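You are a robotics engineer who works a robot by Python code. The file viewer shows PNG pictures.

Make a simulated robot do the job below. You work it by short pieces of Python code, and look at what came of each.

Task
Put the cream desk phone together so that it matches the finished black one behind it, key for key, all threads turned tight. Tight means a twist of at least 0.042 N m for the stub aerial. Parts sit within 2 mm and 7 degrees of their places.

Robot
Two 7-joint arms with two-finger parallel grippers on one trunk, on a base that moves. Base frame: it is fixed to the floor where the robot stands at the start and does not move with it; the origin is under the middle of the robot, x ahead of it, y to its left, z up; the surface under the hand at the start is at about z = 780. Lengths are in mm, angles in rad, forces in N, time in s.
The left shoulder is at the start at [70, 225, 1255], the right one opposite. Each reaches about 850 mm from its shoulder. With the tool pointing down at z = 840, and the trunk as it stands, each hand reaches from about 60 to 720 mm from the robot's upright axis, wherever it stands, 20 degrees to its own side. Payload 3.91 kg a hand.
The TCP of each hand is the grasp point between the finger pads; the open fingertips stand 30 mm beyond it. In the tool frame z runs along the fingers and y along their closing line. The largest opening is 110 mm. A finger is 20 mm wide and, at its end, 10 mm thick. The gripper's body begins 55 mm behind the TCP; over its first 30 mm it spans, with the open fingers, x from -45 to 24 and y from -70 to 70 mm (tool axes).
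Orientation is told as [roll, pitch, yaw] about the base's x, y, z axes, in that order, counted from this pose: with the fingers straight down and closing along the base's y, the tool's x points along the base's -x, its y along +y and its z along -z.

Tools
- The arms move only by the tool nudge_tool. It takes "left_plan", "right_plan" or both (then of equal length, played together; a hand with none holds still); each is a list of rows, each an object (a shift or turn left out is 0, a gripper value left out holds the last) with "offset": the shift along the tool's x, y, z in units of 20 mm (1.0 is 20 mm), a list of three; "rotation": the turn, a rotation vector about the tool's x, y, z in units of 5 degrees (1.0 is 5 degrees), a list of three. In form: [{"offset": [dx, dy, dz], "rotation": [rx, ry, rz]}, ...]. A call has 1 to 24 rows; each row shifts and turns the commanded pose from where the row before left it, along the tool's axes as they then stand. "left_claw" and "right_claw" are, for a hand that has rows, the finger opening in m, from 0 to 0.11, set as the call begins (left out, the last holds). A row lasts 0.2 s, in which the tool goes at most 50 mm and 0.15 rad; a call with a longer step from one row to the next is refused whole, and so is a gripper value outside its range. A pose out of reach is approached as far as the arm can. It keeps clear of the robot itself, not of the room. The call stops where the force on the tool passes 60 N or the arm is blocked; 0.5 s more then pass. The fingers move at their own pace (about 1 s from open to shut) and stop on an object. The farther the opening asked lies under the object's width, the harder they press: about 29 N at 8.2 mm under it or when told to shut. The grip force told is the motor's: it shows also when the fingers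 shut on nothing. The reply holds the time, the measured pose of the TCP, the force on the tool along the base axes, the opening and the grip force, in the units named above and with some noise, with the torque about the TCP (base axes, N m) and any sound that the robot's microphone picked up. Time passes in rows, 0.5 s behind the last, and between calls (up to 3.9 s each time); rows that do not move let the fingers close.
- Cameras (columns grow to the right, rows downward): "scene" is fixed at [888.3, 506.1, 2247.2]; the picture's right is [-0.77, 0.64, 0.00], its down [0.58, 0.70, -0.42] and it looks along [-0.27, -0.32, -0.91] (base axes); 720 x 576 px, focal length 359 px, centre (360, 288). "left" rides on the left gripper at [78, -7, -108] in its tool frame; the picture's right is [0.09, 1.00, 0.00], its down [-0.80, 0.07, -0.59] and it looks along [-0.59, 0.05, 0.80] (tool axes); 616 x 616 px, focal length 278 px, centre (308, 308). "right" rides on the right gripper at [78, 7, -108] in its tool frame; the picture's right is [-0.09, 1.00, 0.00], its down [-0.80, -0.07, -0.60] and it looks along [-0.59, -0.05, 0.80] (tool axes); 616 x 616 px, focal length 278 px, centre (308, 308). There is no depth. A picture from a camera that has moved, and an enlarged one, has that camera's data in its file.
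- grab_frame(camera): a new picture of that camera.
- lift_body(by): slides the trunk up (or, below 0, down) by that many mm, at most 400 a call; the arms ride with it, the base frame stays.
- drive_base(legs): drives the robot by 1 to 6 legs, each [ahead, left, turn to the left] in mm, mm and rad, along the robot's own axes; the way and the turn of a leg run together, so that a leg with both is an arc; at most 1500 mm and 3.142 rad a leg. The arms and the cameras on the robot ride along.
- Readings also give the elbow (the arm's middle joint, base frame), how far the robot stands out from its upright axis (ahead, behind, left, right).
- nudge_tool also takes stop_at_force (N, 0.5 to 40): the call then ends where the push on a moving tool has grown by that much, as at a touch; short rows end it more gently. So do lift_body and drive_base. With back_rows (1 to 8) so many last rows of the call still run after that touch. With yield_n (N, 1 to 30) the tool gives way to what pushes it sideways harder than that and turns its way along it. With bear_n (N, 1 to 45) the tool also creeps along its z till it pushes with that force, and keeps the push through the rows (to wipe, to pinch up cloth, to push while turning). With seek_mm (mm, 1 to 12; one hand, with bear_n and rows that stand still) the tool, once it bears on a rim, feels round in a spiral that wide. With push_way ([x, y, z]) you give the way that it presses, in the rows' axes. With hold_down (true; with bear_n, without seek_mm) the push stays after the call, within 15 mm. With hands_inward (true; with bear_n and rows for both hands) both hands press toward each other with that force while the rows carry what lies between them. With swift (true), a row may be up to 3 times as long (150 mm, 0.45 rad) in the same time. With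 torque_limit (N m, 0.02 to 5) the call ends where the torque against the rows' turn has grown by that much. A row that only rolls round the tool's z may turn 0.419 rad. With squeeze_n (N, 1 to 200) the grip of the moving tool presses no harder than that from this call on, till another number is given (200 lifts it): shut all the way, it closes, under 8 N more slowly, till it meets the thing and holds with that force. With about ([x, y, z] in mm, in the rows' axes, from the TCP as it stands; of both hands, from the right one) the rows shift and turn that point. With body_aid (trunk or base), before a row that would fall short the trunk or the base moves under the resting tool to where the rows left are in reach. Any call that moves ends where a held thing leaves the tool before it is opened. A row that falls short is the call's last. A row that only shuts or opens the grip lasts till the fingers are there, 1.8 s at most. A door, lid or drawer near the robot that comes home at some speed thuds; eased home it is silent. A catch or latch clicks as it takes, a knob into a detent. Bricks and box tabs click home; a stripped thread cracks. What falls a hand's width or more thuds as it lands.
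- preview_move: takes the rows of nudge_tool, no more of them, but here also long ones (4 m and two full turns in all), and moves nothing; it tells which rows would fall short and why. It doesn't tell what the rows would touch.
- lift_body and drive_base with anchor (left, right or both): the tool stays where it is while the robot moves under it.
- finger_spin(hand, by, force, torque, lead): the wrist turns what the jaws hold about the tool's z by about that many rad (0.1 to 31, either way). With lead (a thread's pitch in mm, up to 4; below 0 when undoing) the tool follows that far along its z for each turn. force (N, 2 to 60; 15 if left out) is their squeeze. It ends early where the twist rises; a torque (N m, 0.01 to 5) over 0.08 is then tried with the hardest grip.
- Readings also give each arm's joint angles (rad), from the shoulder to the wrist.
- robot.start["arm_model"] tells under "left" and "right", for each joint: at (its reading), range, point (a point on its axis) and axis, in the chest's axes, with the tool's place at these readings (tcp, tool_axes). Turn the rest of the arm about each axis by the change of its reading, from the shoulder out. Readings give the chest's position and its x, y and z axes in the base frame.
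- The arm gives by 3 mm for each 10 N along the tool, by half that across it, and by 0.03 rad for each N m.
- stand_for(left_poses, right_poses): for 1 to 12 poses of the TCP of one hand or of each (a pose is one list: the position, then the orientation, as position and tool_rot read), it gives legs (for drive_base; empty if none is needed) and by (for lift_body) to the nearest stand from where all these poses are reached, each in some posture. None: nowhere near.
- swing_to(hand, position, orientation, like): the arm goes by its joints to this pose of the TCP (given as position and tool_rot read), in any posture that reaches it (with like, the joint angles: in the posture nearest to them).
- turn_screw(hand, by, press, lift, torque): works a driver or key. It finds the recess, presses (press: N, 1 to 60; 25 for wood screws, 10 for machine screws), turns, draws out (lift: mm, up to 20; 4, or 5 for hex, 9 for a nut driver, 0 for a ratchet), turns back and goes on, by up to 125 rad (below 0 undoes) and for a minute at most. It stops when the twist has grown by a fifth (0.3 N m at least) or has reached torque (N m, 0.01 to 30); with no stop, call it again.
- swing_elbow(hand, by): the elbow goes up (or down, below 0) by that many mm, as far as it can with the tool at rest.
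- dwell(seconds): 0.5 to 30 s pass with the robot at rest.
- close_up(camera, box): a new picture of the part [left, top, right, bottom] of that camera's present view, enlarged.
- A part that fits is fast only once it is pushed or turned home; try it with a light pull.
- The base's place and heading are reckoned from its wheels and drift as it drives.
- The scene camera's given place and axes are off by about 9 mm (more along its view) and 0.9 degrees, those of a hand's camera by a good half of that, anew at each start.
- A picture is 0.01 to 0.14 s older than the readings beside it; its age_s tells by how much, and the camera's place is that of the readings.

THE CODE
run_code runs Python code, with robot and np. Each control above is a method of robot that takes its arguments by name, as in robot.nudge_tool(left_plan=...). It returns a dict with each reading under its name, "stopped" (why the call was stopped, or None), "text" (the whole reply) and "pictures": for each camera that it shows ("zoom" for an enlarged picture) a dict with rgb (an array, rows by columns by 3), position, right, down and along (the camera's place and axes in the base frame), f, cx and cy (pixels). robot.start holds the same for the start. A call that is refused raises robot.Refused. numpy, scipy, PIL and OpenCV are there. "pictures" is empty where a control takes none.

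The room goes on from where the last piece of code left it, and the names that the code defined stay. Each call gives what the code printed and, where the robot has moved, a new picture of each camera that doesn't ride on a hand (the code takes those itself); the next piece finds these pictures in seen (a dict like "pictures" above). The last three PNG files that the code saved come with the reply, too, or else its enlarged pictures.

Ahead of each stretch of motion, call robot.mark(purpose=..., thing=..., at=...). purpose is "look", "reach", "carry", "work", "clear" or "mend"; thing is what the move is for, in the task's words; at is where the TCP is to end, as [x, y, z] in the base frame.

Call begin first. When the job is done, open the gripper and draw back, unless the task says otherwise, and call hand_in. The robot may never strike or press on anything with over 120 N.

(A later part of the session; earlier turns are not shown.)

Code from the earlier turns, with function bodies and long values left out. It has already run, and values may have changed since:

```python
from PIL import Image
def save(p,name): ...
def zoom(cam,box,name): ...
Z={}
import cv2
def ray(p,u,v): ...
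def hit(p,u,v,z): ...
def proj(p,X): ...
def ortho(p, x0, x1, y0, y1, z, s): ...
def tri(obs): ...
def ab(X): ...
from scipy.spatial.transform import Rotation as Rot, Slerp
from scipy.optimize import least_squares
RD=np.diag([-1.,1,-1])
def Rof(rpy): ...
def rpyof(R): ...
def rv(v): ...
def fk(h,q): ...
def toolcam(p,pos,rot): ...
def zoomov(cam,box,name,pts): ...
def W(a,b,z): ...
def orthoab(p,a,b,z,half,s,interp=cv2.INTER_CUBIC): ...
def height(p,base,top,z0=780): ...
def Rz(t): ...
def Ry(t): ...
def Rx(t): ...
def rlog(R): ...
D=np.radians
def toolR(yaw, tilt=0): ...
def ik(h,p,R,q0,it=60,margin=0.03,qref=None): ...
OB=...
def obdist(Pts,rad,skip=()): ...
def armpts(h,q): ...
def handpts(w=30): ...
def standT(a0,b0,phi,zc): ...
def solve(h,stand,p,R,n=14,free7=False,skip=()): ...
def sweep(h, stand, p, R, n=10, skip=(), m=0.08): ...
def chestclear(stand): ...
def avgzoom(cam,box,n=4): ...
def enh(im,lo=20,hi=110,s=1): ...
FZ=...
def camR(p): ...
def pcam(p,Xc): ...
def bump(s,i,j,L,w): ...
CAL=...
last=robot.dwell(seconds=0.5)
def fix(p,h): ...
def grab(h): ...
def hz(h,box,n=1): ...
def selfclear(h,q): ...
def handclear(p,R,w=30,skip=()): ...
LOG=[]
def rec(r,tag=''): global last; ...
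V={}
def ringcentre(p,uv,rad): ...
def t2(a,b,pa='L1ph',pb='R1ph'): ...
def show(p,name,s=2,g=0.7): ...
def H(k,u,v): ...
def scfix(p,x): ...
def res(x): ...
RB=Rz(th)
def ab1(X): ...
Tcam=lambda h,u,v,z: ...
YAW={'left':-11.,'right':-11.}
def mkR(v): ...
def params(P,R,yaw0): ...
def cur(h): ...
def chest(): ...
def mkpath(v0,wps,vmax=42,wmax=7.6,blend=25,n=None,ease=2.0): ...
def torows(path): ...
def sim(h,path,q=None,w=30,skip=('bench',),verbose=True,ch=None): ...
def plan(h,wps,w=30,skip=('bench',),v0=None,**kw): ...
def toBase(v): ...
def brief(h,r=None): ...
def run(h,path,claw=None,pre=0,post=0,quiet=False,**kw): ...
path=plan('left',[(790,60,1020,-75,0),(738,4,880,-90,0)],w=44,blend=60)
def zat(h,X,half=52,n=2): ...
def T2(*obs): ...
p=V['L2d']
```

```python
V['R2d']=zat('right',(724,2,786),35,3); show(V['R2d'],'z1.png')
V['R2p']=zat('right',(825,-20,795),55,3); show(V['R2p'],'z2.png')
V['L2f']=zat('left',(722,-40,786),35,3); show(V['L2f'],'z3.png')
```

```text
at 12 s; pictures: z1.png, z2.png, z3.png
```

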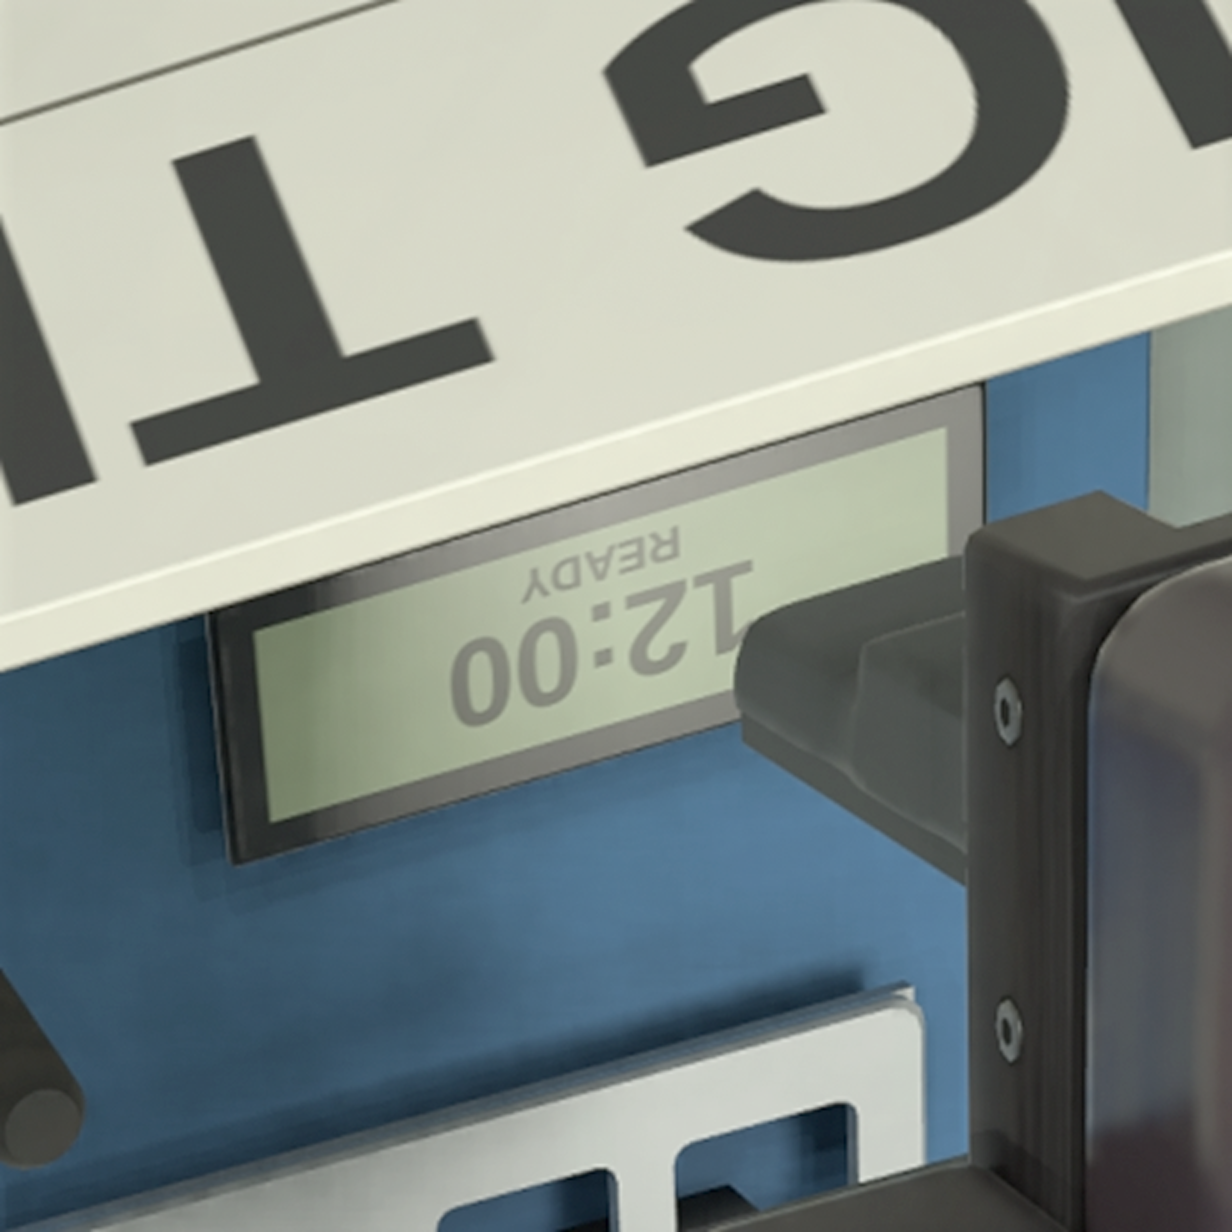

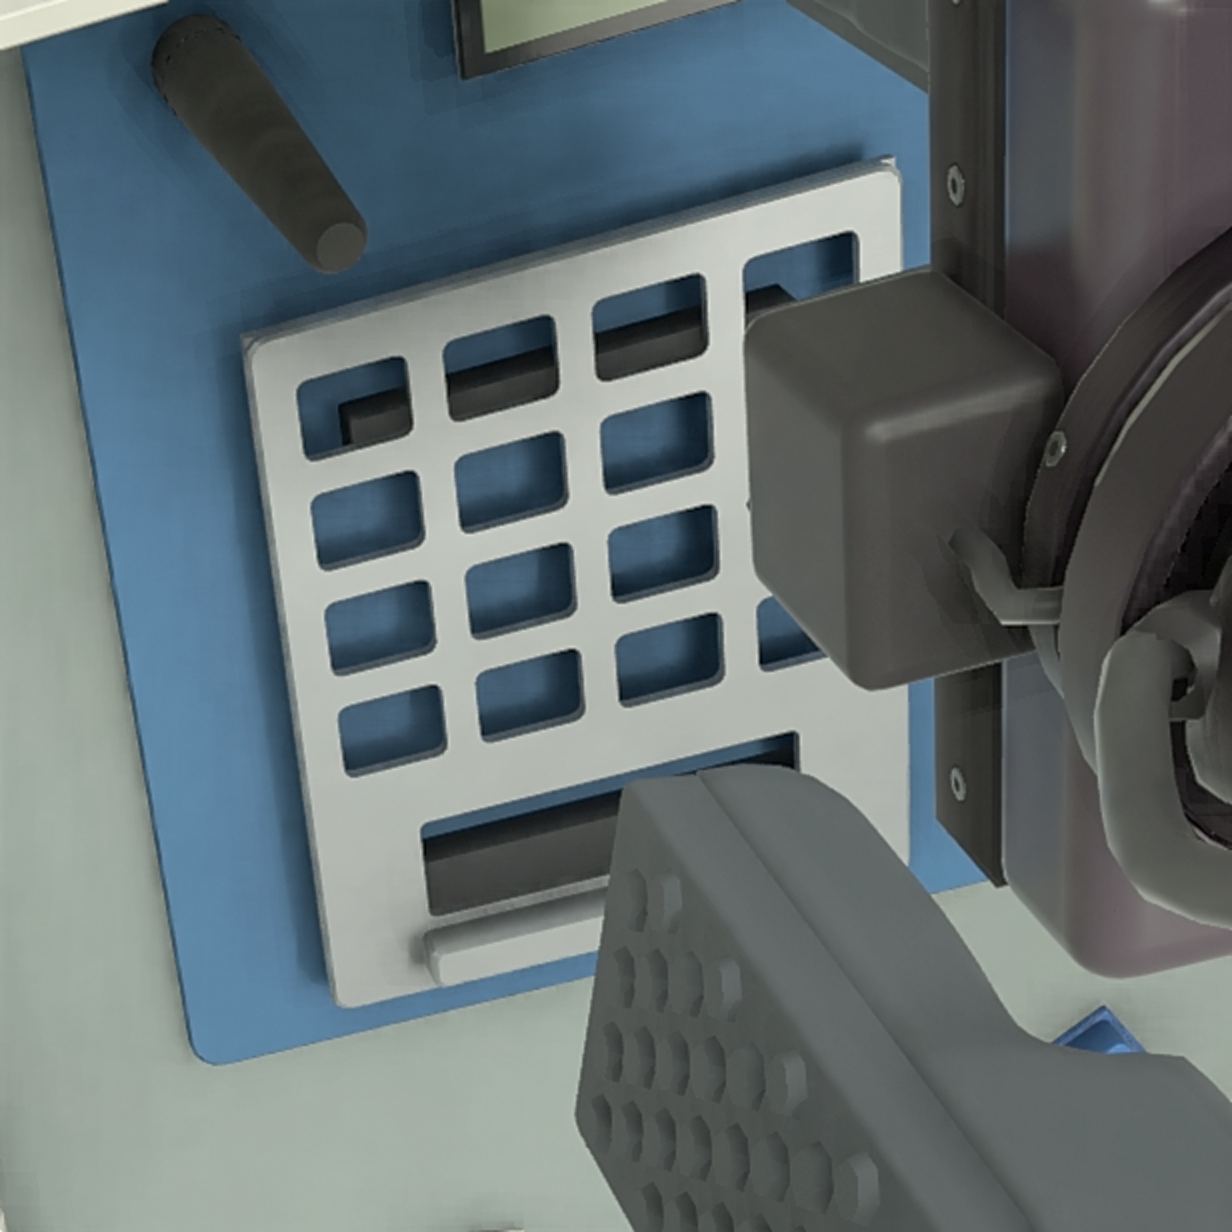

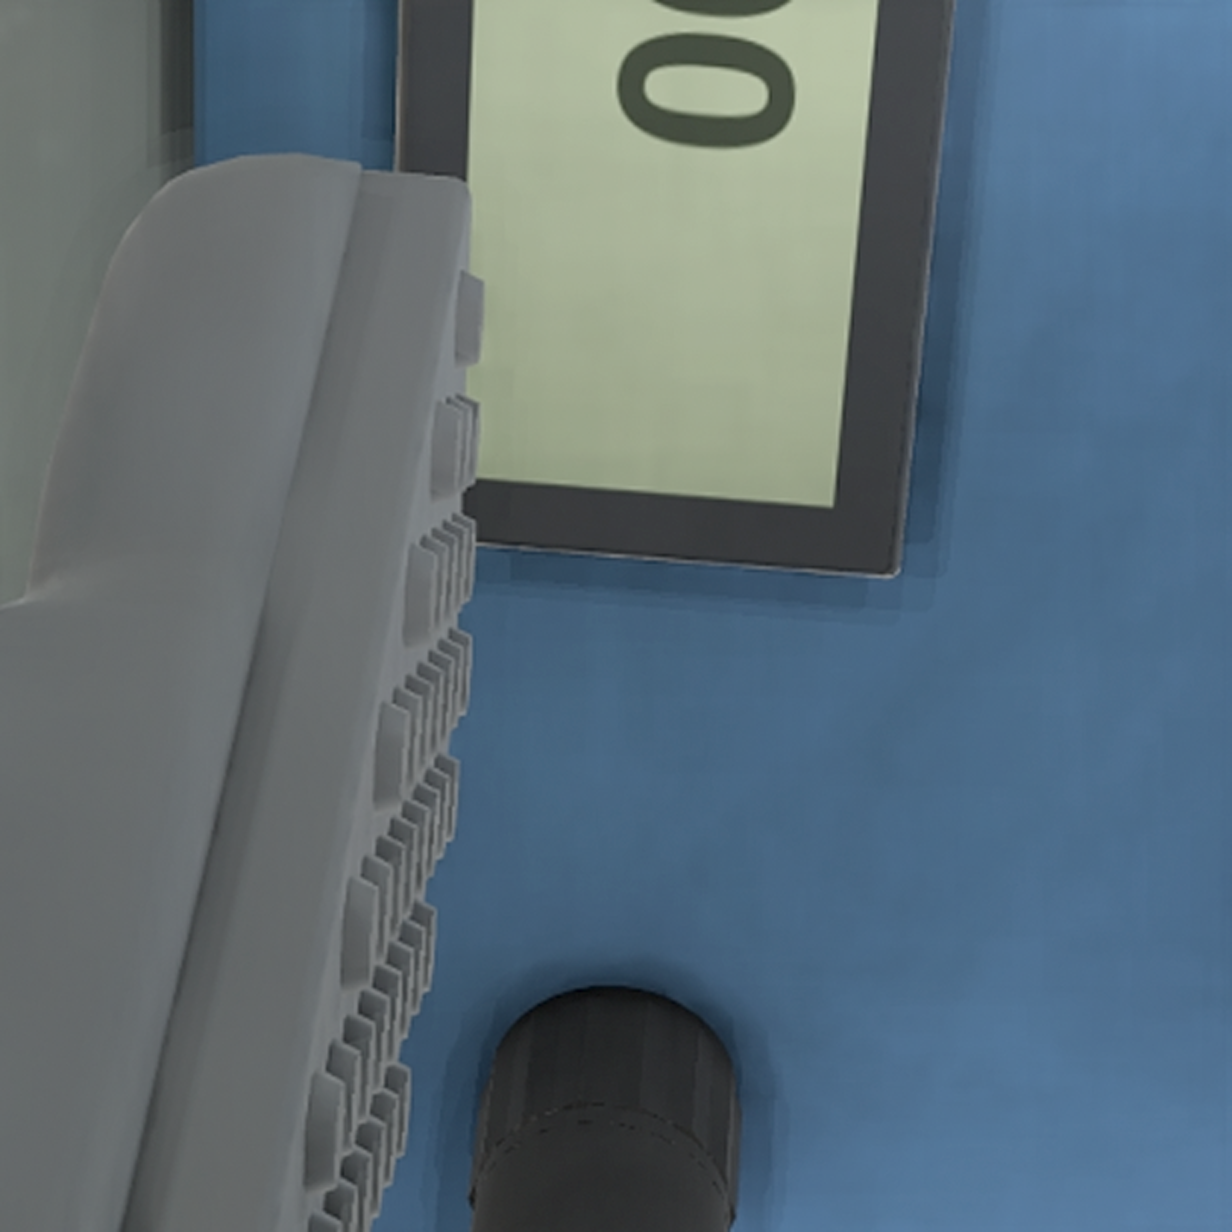

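```python
im=Z['l']['rgb'][0:130,370:500]; Image.fromarray(cv2.resize((255*(im/255.)**0.5).astype(np.uint8),None,fx=7,fy=7,interpolation=cv2.INTER_CUBIC)).save('z1.png')
im=Z['k']['rgb'][220:390,440:610]; Image.fromarray(cv2.resize((255*(im/255.)**0.5).astype(np.uint8),None,fx=6,fy=6,interpolation=cv2.INTER_CUBIC)).save('z2.png')
def bundle(obs,groups,prior=(1.5,0.006),fixed=None,sig=1.0,extra=None):
    # obs: name->list of (view,u,v) in 2x pixels; groups: view->pose id
    names=list(obs); gs=sorted(set(groups.values())); X0=[tri([H(*o) for o in obs[n]])[0] if len({groups[o[0]] for o in obs[n]})>1 else hit(*H(*obs[n][0]),785) for n in names]
    def unpack(x): return {g:x[6*i:6*i+6] for i,g in enumerate(gs)},{n:x[6*len(gs)+3*i:6*len(gs)+3*i+3] for i,n in enumerate(names)}
    def res(x):
        G,P=unpack(x); r=[]
        for n in names:
            for k,u,v in obs[n]: r+=list((proj(scfix(V[k],G[groups[k]]),P[n])-[u/2,v/2])/sig)
        for g in gs: r+=list(G[g][:3]/prior[0])+list(G[g][3:]/prior[1])
        if extra: r+=list(extra(P))
        return np.array(r)
    s=least_squares(res,np.r_[np.zeros(6*len(gs)),np.ravel(X0)]); G,P=unpack(s.x); return G,P,s
obs={'lcdA':[('L1mat',857,135),('L2d',549,267),('R2d',946,427)],'lcdB':[('L1mat',883,256),('L2d',760,290)],'lcdC':[('L1mat',560,299),('L2d',701,950),('R2d',272,823)],'lcdD':[('L1mat',525,180),('R2d',254,631)],
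'h00':[('L1mat',937,880),('L2p',791,378)],'h03':[('L1mat',627,916),('L2p',610,820),('R2p',392,730)],'h33':[('L1mat',524,609),('R2p',354,408)],'h30':[('L1mat',858,566),('L2p',344,337)],'h01':[('L1mat',833,892),('L2p',723,543),('R2p',670,660)],'h21':[('L1mat',777,690),('L2p',445,520),('R2p',657,442)],
'win':[('L1mat',671,1006),('L2p',739,817),('R2p',420,823)],
'matC':[('L1mat',593,1209),('L2p',868,984),('R2p',202,1060)],'matA':[('L1mat',960,39),('L2',533,295)],'matB':[('L1mat',1183,1146),('L2',1096,353)]}
grp={'L1mat':0,'L2d':1,'L2p':1,'L2':1,'R2d':2,'R2p':2}
def ex(P): 
    z=lambda n:P[n][2]
    return [(np.linalg.norm(P['h00']-P['h03'])-67.7)*5,(np.linalg.norm(P['h00']-P['h30'])-56.1)*5]+[(z(a)-z(b))*2 for a,b in[('lcdA','lcdB'),('lcdA','lcdC'),('lcdA','lcdD'),('h00','h03'),('h00','h33'),('h00','h30'),('matA','matB'),('matA','matC')]]
G,P,s=bundle(obs,grp,extra=ex); print({k:v.round(3) for k,v in G.items()}); print({k:ab1(v).tolist() for k,v in P.items()}); print(np.sqrt(np.mean(s.fun**2)))
```

```text
{0: array([ 0.398, -0.638, -1.062, -0.004,  0.001, -0.002]), 1: array([-1.068, -0.21 ,  2.101,  0.002, -0.002, -0.002]), 2: array([ 0.67 ,  0.847, -1.039,  0.003, -0.002,  0.006])}
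{'lcdA': [714.0, 32.3, 795.0], 'lcdB': [731.3, 32.0, 795.0], 'lcdC': [731.2, -29.3, 795.0], 'lcdD': [714.0, -29.4, 794.9], 'h00': [834.2, 13.8, 797.4], 'h03': [834.2, -54.1, 797.4], 'h33': [777.9, -54.5, 797.4], 'h30': [778.0, 13.9, 797.4], 'h01': [834.3, -8.7, 797.3], 'h21': [796.7, -8.7, 797.4], 'win': [852.8, -51.5, 797.6], 'matC': [897.3, -92.5, 784.0], 'matA': [702.3, 52.1, 783.9], 'matB': [897.5, 51.9, 783.8]}
0.535495070177941
at 12 s; pictures: z1.png, z2.png
```

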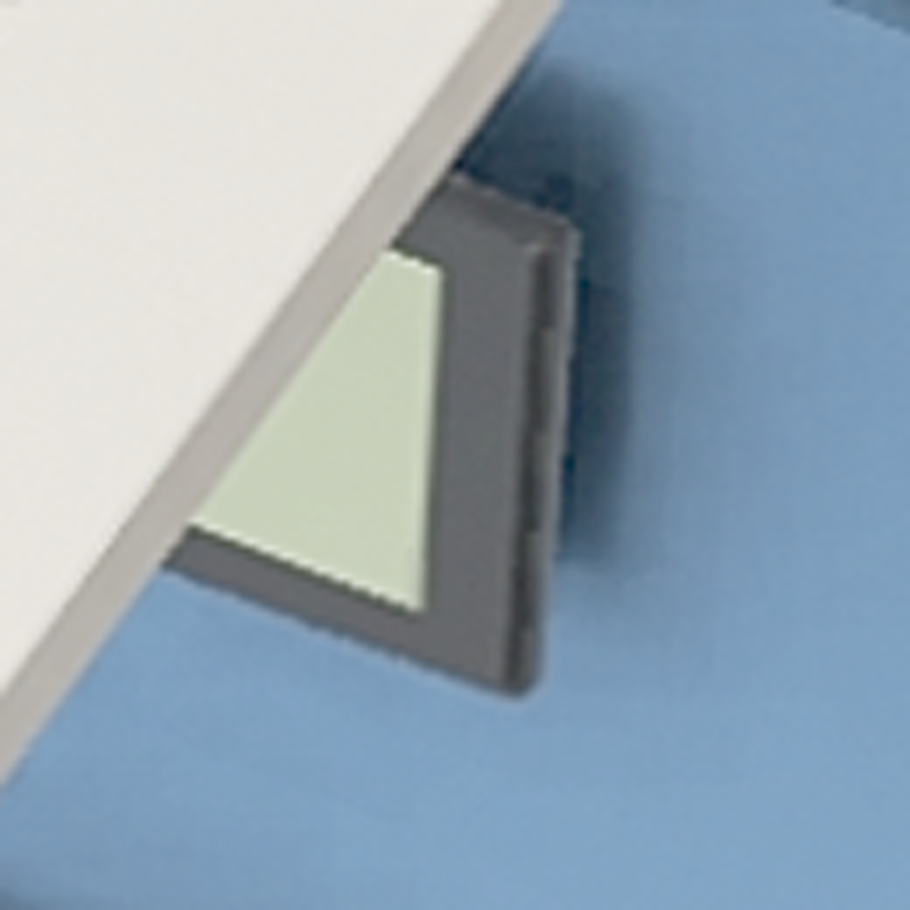

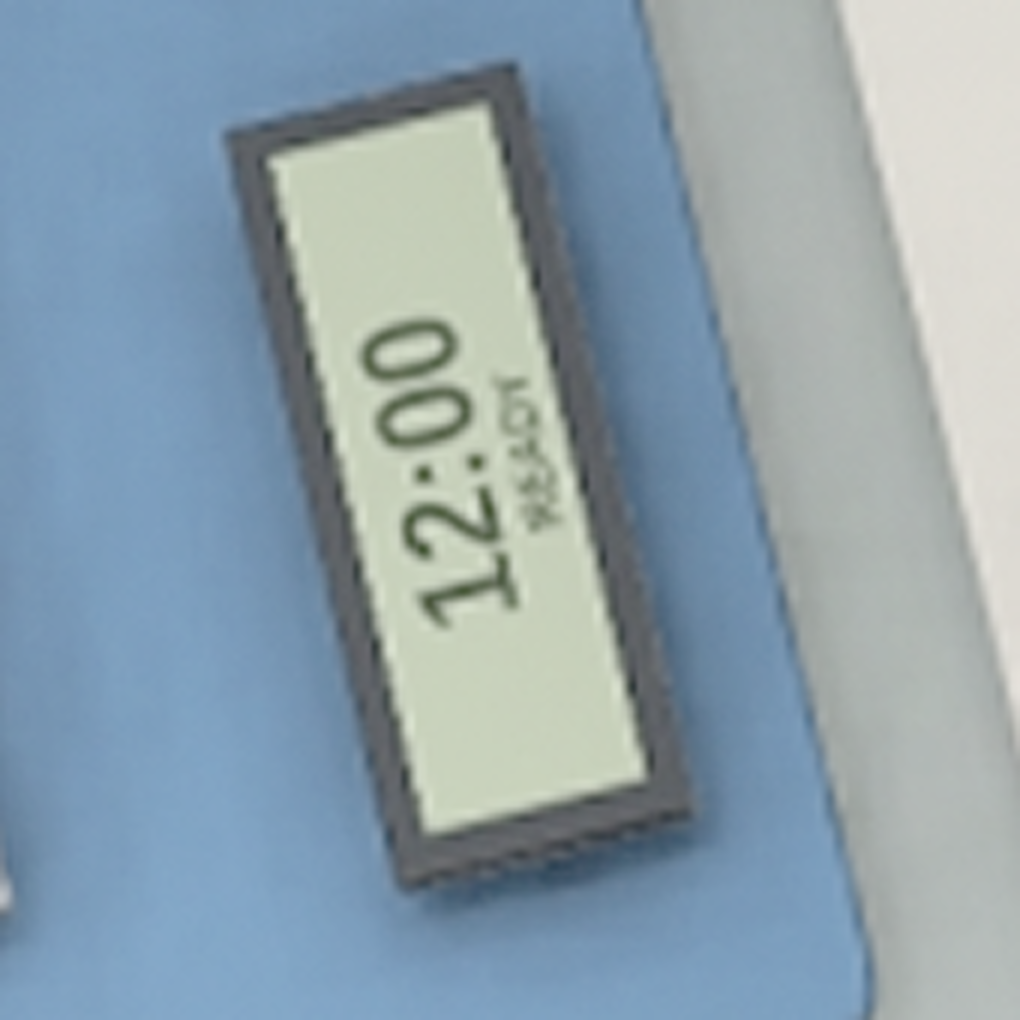

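```python
F38={-1:avgzoom('left',[228,235,331,338]),1:avgzoom('left',[310,240,413,343])}
def crop(p,u,v,r=30,s=8,g=0.5):
    im=p['rgb'][v-r:v+r,u-r:u+r].astype(float); im=(im-im.min())/(np.ptp(im)); return cv2.resize((255*im**g).astype(np.uint8),None,fx=s,fy=s,interpolation=cv2.INTER_CUBIC)
def tl(p,h,X): return pcam(p,CAL[h]['R']@(np.array(X,float)-CAL[h]['c']))
cs={}
tiles=[]
for w,ps in((110,{s:FZ['left',s] for s in(-1,1)}),(38,F38)):
    for s in(-1,1):
        u,v=tl(ps[s],'left',(10,s*(w/2+2.5),30)).round().astype(int); cs[w,s]=(u,v); tiles.append(crop(ps[s],u,v,36,8))
Image.fromarray(np.vstack([np.hstack(tiles[:2]),np.hstack(tiles[2:])])).save('z1.png'); print(cs,last['left_width'])
Image.fromarray(np.hstack([enh(F38[s]['rgb'],10,120) for s in(-1,1)])).save('z2.png')
```

```text
{(110, -1): (np.int64(470), np.int64(51)), (110, 1): (np.int64(142), np.int64(39)), (38, -1): (np.int64(289), np.int64(86)), (38, 1): (np.int64(269), np.int64(96))} 38.0
at 12 s; pictures: z1.png, z2.png
```

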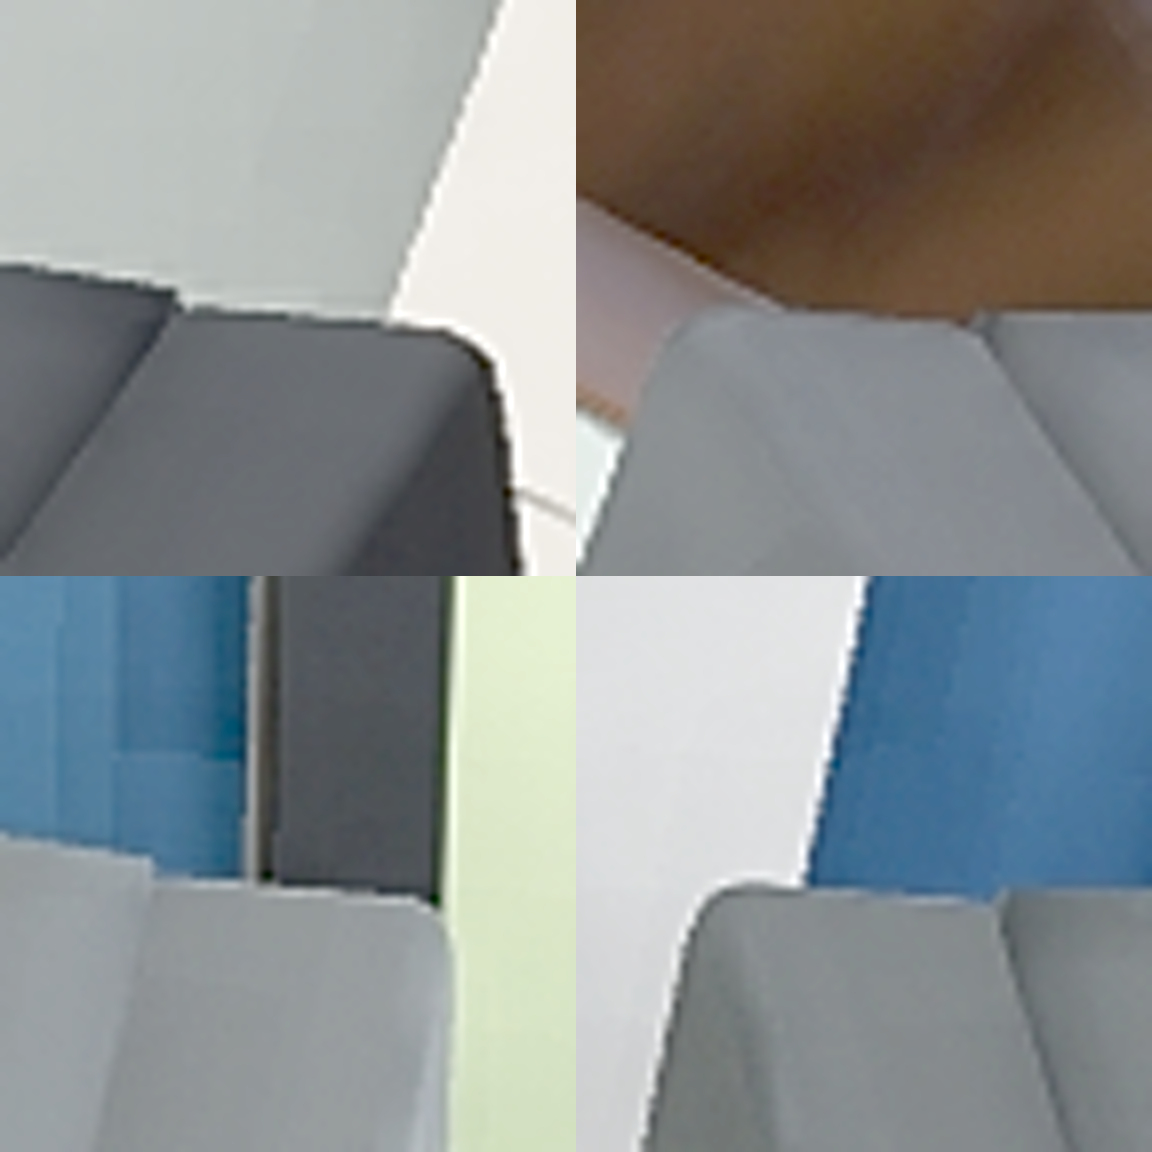

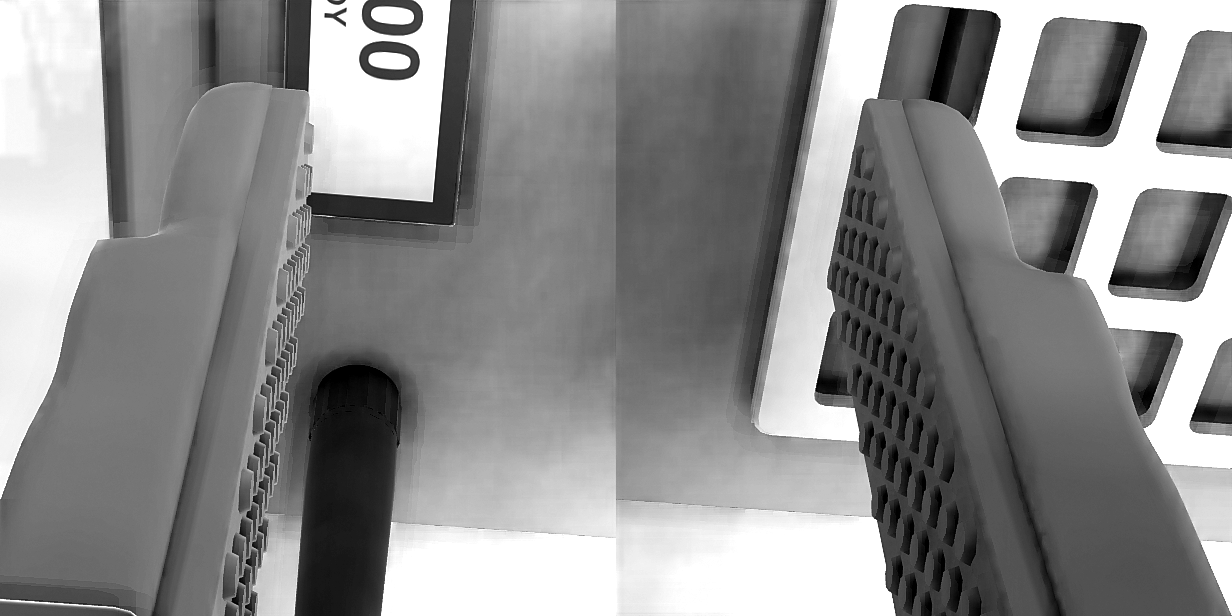

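```python
def thit(p,h,u,v,z):
    d=CAL[h]['R'].T@np.array([(u-p['cx'])/p['f'],(v-p['cy'])/p['f'],1]); o=CAL[h]['c']; return o+d*(z-o[2])/d[2]
S={(110,-1):thit(FZ['left',-1],'left',456.0,51.1,30),(110,1):thit(FZ['left',1],'left',157.1,42.1,30),(38,-1):thit(F38[-1],'left',272.0,85.25,30),(38,1):thit(F38[1],'left',286.4,99.25,30)}
print(S); k=72.05/((S[110,1]-S[110,-1])[1]-(S[38,1]-S[38,-1])[1]); print(k)
```

```text
{(110, -1): array([  9.92310135, -58.7234296 ,  30.        ]), (110, 1): array([ 9.83155171, 58.9901771 , 30.        ]), (38, -1): array([  9.93784662, -23.04650257,  30.        ]), (38, 1): array([ 9.85464996, 23.18312444, 30.        ])}
1.0079181421689825
at 12 s; pictures: none, as the robot has not moved
```

```python
tip=np.array([0,0,30.])
for h in CAL: CAL[h]['c']=tip+1.008*(CAL[h]['c']-tip)
CAL['left']['c'][1]-=0.1
for k,p in V.items(): p['position']=p['Pt']+p['Rt']@CAL[p['hand']]['c']
def bproj(p,X): return proj(p,np.asarray(X,float)@RB.T)
def bhit(p,u,v,z): return hit(p,u,v,z)@RB
def objR(x): return Rz(D(x[3]))@Ry(D(x[4]))@Rx(D(x[5]))
def pnp(obs,x0,tiltsig=0.3,zsig=None,sig=0.5):
    # obs: list of (picture, model point, uv); x=(a,b,z,yaw,pitch,roll)
    x0=np.r_[x0,[0]*(6-len(x0))].astype(float)
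    def res(x):
        R=objR(x); r=np.concatenate([(bproj(p,R@np.array(m,float)+x[:3])-uv)/sig for p,m,uv in obs])
        return np.r_[r,(x[4:]-x0[4:])/tiltsig,[(x[2]-x0[2])/zsig] if zsig else []]
    s=least_squares(res,x0); return s.x,float(np.sqrt(np.mean(s.fun[:2*len(obs)]**2))*sig)
LCD=np.array([[-8.65,30.75,0],[8.65,30.75,0],[8.65,-30.75,0],[-8.65,-30.75,0]])
p=V['L2d']; x,e=pnp([(p,LCD[i],np.array(uv)/2) for i,uv in enumerate([(549,267),(760,290),(701,950)])],[722,2,794,0]); print(x.round(2),e)
XD=x
robot.mark(purpose='reach',thing='display',at=toBase((x[0],x[1],x[2]+27)))
path=plan('left',[(x[0],x[1],x[2]+30+14,-90+x[3],0),(x[0],x[1],x[2]+30-3.0,-90+x[3],0)],w=38,vmax=20,blend=10)
r=run('left',path)
V['L3d']=zat('left',x[:3],80,3); show(V['L3d'],'z1.png')
```

```text
[723.26   1.84 793.5    0.04  -0.07  -0.04] 0.24354258093872577
left: rows 6, ikfail [], arm (24.3, 'card11', 13)@5, hand (-0.7, 'finA1', 3)@6, self 125, end q [ 1.46 -0.15 -2.34  1.28 -0.82  0.09  1.71] elbow [ 709.  214. 1278.]
  preview: every row is in reach
  [left] stop=None pose=[724.8   3.9 821.6 -90.4  -0.1   0.1] w=38.0 grip=0.2 F=[0.4, -0.4, -1.6] q=[ 1.42 -0.1  -2.25  1.3  -0.89  0.02  1.65] elbow=[ 713.  229. 1268.]
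at 14 s; pictures: scene, z1.png
```

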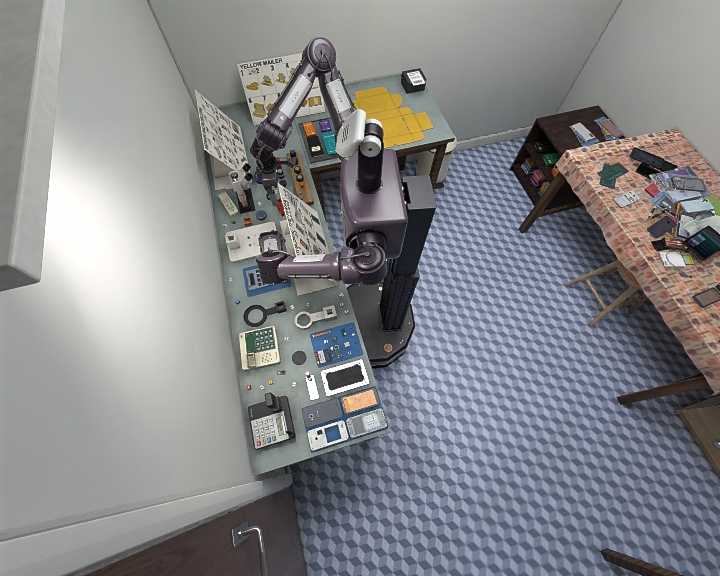

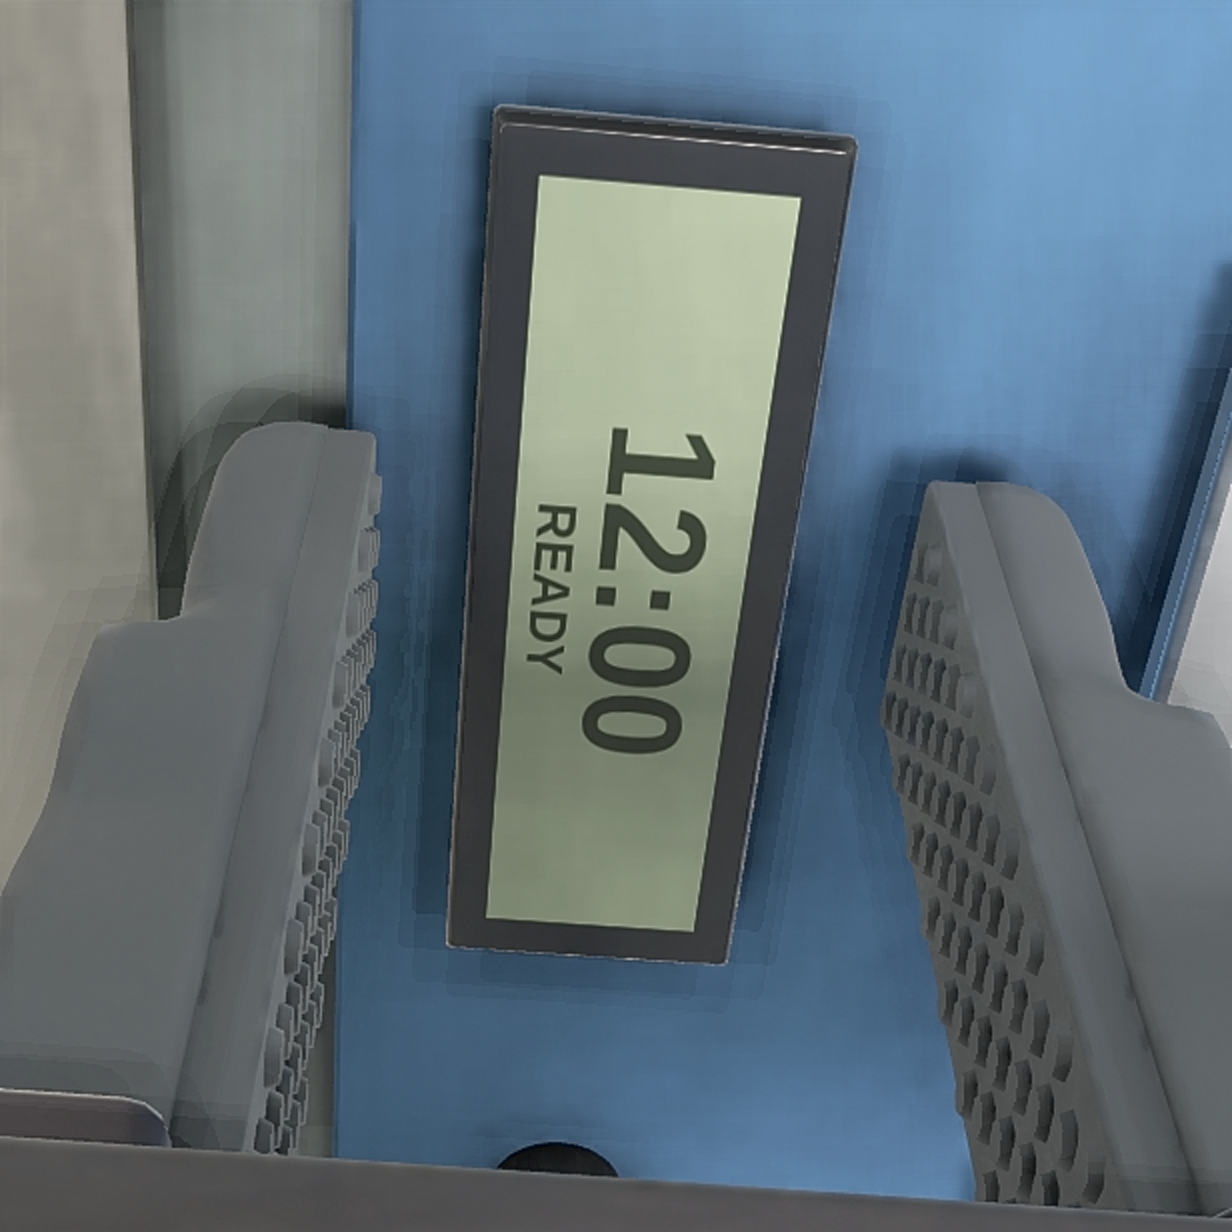

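```python
def subcorner(p,uv,win=6):
    g=cv2.cvtColor(p['rgb'],cv2.COLOR_RGB2GRAY).astype(np.float32); c=np.array([[np.array(uv)-0.5]],np.float32)
    cv2.cornerSubPix(g,c,(win,win),(-1,-1),(3,50,0.01)); return c[0,0]+0.5
p=V['L3d']; uv=[subcorner(p,np.array(u)/2) for u in [(539,175),(802,198),(693,932),(486,918)]]; print(np.array(uv)*2)
x,e=pnp([(p,LCD[i],u) for i,u in enumerate(uv)],XD); print(x.round(2),e,cur('left').round(2),ab1(last['left_position']))
p2=V['L2d']; uv2=[subcorner(p2,np.array(u)/2) for u in [(549,267),(760,290),(701,950)]]
x2,e=pnp([(p2,LCD[i],u) for i,u in enumerate(uv2)],XD); print(x2.round(2),e)
def intool(p,x):
    R=objR(x); Rt=RB.T@p['Rt']; Pt=p['Pt']@RB; return Rt.T@(x[:3]-Pt),Rt.T@R
print(intool(p,x)[0])
print([ab1(LOG[i][1]['left_position']) for i in(-2,-1)], V['L2d']['Pt']@RB, p['Pt']@RB)
```

```text
[[539.74725 175.42195]
 [801.201   198.11621]
 [693.4948  931.77606]
 [485.89877 917.96313]]
[723.85   2.59 792.61  -0.02  -0.05  -0.3 ] 0.2134912474375231 [724.79   3.88 821.62 -90.37  -0.1    0.09] [725.   4. 822.]
[723.29   1.72 793.32   0.12  -0.09  -0.17] 0.21677630118639216
[-1.34943078 -0.96814436 29.0052883 ]
[array([737.2,   4.2, 881.3]), array([725.,   4., 822.])] [738.37250888   3.86034178 881.08051738] [724.78530167   3.88326708 821.62298738]
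at 14 s; pictures: none, as the robot has not moved
```

```python
v=cur('left'); path=mkpath(v,[(x[0],x[1],v[2]-2.8,-90+x[3],v[4],v[5])],n=2); r=run('left',path)
p=V['L4d']=zat('left',x[:3],80,2)
def lcdfit(p,x0):
    uv=[subcorner(p,bproj(p,objR(x0)@m+x0[:3]),12) for m in LCD]; uv=[subcorner(p,u) for u in uv]
    return pnp([(p,LCD[i],u) for i,u in enumerate(uv)],x0)
x,e=lcdfit(p,x); print(x.round(2),e,intool(p,x)[0].round(2), ab1(last['left_position']))
```

```text
[left] stop=None pose=[723.3   2.3 817.1 -89.8  -0.2  -0.1] w=38.0 grip=0.1 F=[0.6, 0.7, -0.7] q=[ 1.41 -0.11 -2.25  1.28 -0.89  0.02  1.65] elbow=[ 710.  228. 1264.] 
[723.     1.54 790.92   0.03  -0.01  -0.44] 0.16417292454243915 [-0.79 -0.26 26.19] [724.6   1.  818.7]
at 15 s; pictures: scene, 171_zoom.png, 172_zoom.png
```

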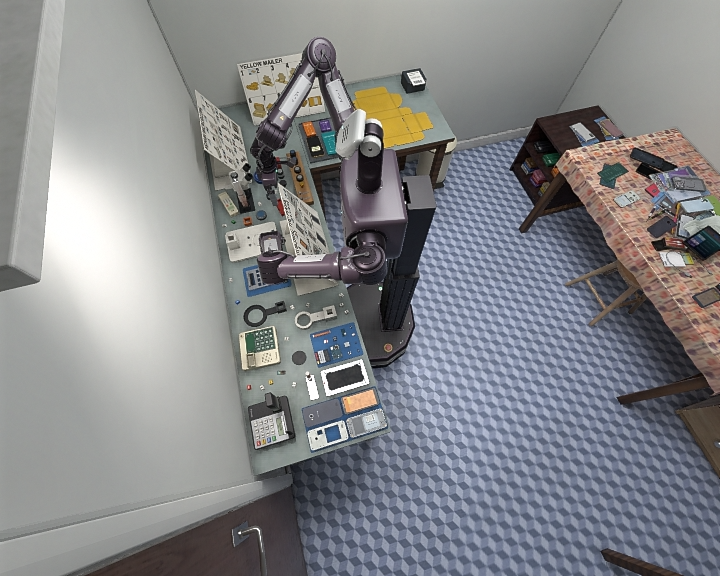

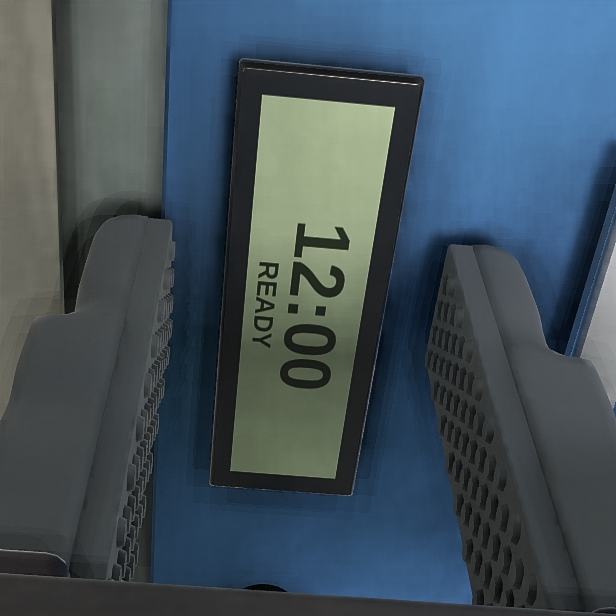

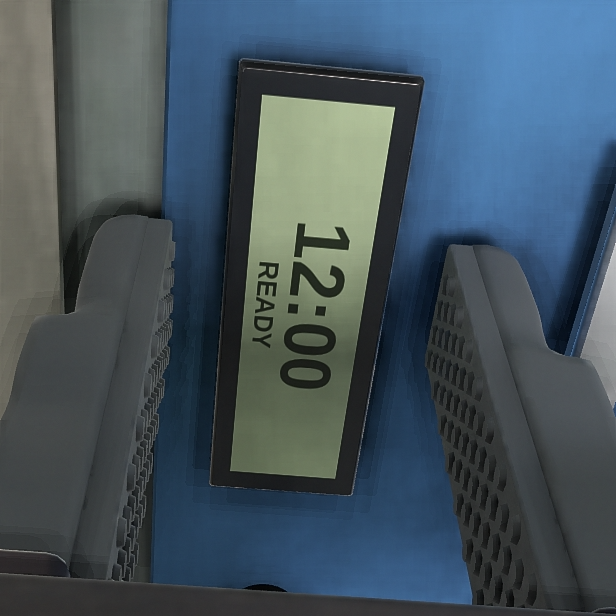

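```python
EST={}
def rawgrab(h): return fix(robot.grab_frame(camera=h)['pictures'][h],h)
def meas(h,yaw0):
    p=rawgrab(h); a=params(p['Pt']@RB,RB.T@p['Rt'],yaw0); b=params(np.array(last[h+'_position'])@RB,RB.T@Rof(last[h+'_tool_rot']),yaw0); return (a+b)/2
for h in('left','right'): EST[h]=meas(h,YAW[h])
def cur(h): return EST[h].copy()
def setpose(p,h):
    p=dict(p); v=EST[h]; Rt=RB@mkR(v); Pt=RB@v[:3]; Rc=CAL[h]['R']@Rt.T
    p.update(position=Pt+Rt@CAL[h]['c'],right=Rc[0],down=Rc[1],along=Rc[2],Pt=Pt,Rt=Rt,hand=h); return p
def grab(h): return setpose(robot.grab_frame(camera=h)['pictures'][h],h)
def hz(h,box,n=1): return setpose(avgzoom(h,box,n),h)
def zat(h,X,half=52,n=2):
    p=setpose(dict(f=277.7,cx=308.,cy=308.),h); u,v=bproj(p,X); u=np.clip(u,half,616-half); v=np.clip(v,half,616-half)
    return hz(h,[round(u)-half,round(v)-half,round(u)+half,round(v)+half],n)
def run(h,path,claw=None,pre=0,post=0,quiet=False,**kw):
    zero={'offset':[0,0,0],'rotation':[0,0,0]}
    rows=[zero]*pre+torows(path)+[zero]*post
    for i in range(0,len(rows),24):
        a={h+'_plan':rows[i:i+24]}
        if claw is not None and i==0: a[h+'_claw']=claw/1000
        r=rec(robot.nudge_tool(**a,**kw),h)
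        if r['stopped']: break
    m=meas(h,path[-1][3]); d=m-path[-1]
    if r['stopped'] or np.linalg.norm(d[:3])>5 or 'bear_n' in kw or 'yield_n' in kw: EST[h]=m
    else:
        L=np.linalg.norm(path[-1][:3]-path[0][:3]); EST[h]=path[-1]+(0.6 if L>80 else 0.15)*d
    if not quiet:
        std={'t','trunk travel left (down, up)','robot x, y, heading','stands out','chest position','chest axes','stopped','text','pictures'}
        ex={k:v for k,v in r.items() if k not in std and not any(k==s+'_'+n for s in('left','right') for n in('position','tool_rot','force','mean force','torque','width','finger_force','joint angles','elbow'))}
        print(f"  [{h}] t={r['t']} stop={r['stopped']} est={EST[h].round(1)} dev={d.round(1)} w={r[h+'_width']} grip={r[h+'_finger_force']} F={r.get(h+'_mean force',r[h+'_force'])} q={np.round(r[h+'_joint angles'],2)} elbow={ab(r[h+'_elbow'])}",ex or '')
    return r
def claw(h,w,n=1,**kw): return run(h,np.array([cur(h)]),claw=w,pre=n,**kw)
def fitnow(h,tp,tR):  # object pose in bench frame from its pose in the tool
    v=cur(h); R=mkR(v); P=v[:3]+R@tp; y,p,r=Rot.from_matrix(R@tR).as_euler('ZYX',degrees=True); return np.r_[P,y,p,r]
tp,tR=intool(V['L4d'],x)
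robot.mark(purpose='reach',thing='display',at=toBase(cur('left')))
r=claw('left',0,squeeze_n=14)
p=V['L5d']=zat('left',fitnow('left',tp,tR)[:3],80,2); show(p,'z1.png')
x,e=lcdfit(p,fitnow('left',tp,tR)); print(x.round(2),e,intool(p,x)[0].round(2))
```

```text
[left] t=16.1 stop=None est=[724.    1.6 817.9 -89.9  -0.1  -0.1] dev=[ 0.3 -0.4 -0.   0.   0.2  0.1] w=23.3 grip=13.8 F=[0.0, 0.19, 0.05] q=[ 1.41 -0.11 -2.25  1.28 -0.89  0.02  1.65] elbow=[ 710.  228. 1264.] {"left joints allow a turn about the tool's z of": [4.887, -4.014]}
[723.68   0.8  792.39   0.08  -0.32  -0.64] 0.3118654893733049 [-0.79 -0.27 25.51]
at 16 s; pictures: scene, z1.png
```

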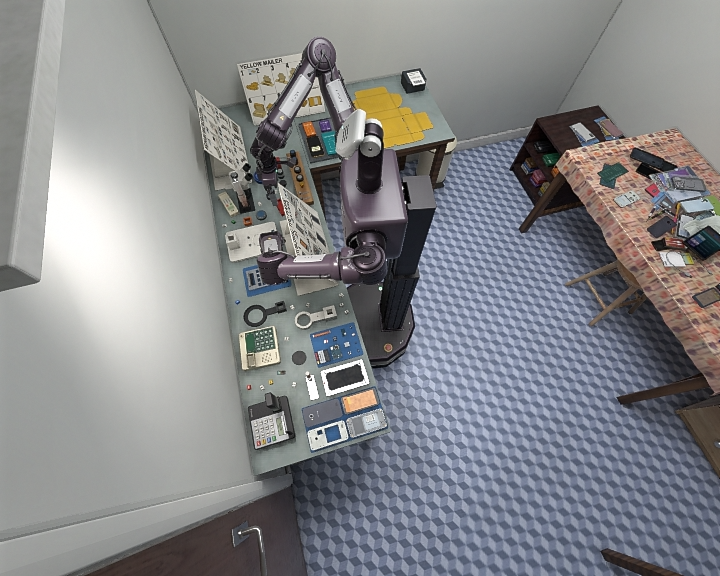

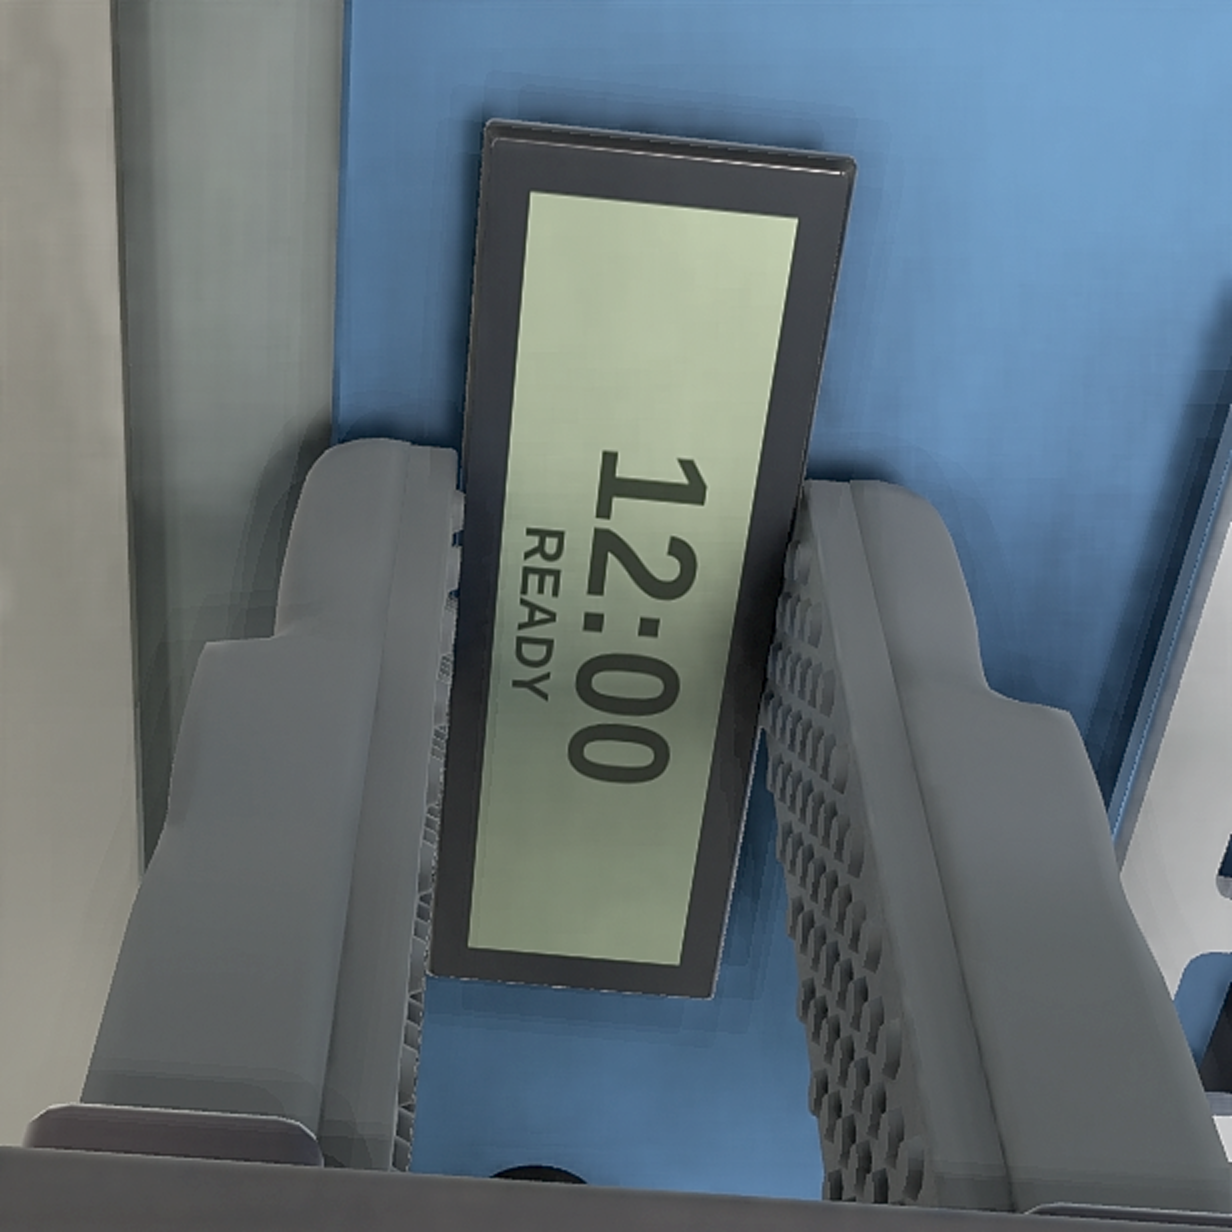

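```python
HELD=intool(p,x)
PH=np.array([859.5,282.1,804.1,-3.15,0,0])
def ring(r,c): return np.array([18.70*(1.5-r),22.57*(1.5-c),0.])
def phpt(m,ph=None): ph=PH if ph is None else ph; return objR(ph)@np.array(m,float)+ph[:3]
T=phpt([55.2,0,0]); v=cur('left')
robot.mark(purpose='carry',thing='display',at=toBase((T[0],T[1],T[2]+33)))
path=plan('left',[(v[0]+6,v[1],v[2]+35,v[3],0),(800,120,885,-91,0),(T[0],T[1]-15,880,-93.1,0),(T[0],T[1],T[2]+30+22,-93.15,0)],w=24,blend=30)
r=run('left',path)
p=V['L6']=grab('left'); show(p,'l.png')
p=V['L6z']=zat('left',phpt([22,10,0]),130,3); show(p,'z1.png')
```

```text
left: rows 12, ikfail [], arm (24.8, 'wall', 13)@12, hand (-0.1, 'finA1', 3)@0, self 126, end q [ 1.6   0.45 -2.49  1.2  -0.71  0.32  1.02] elbow [ 730.  391. 1316.]
  preview: every row is in reach
  [left] t=19.0 stop=None est=[914.  278.8 856.8 -93.   -0.1   0.1] dev=[-1.1 -0.4  1.2  0.2 -0.2  0.2] w=23.3 grip=13.9 F=[0.0, -0.1, -0.9] q=[ 1.48  0.55 -2.19  1.18 -0.92  0.16  0.85] elbow=[ 722.  420. 1288.] {"left joints allow a turn about the tool's z of": [4.014, -2.443]}
at 19 s; pictures: scene, l.png, z1.png
```

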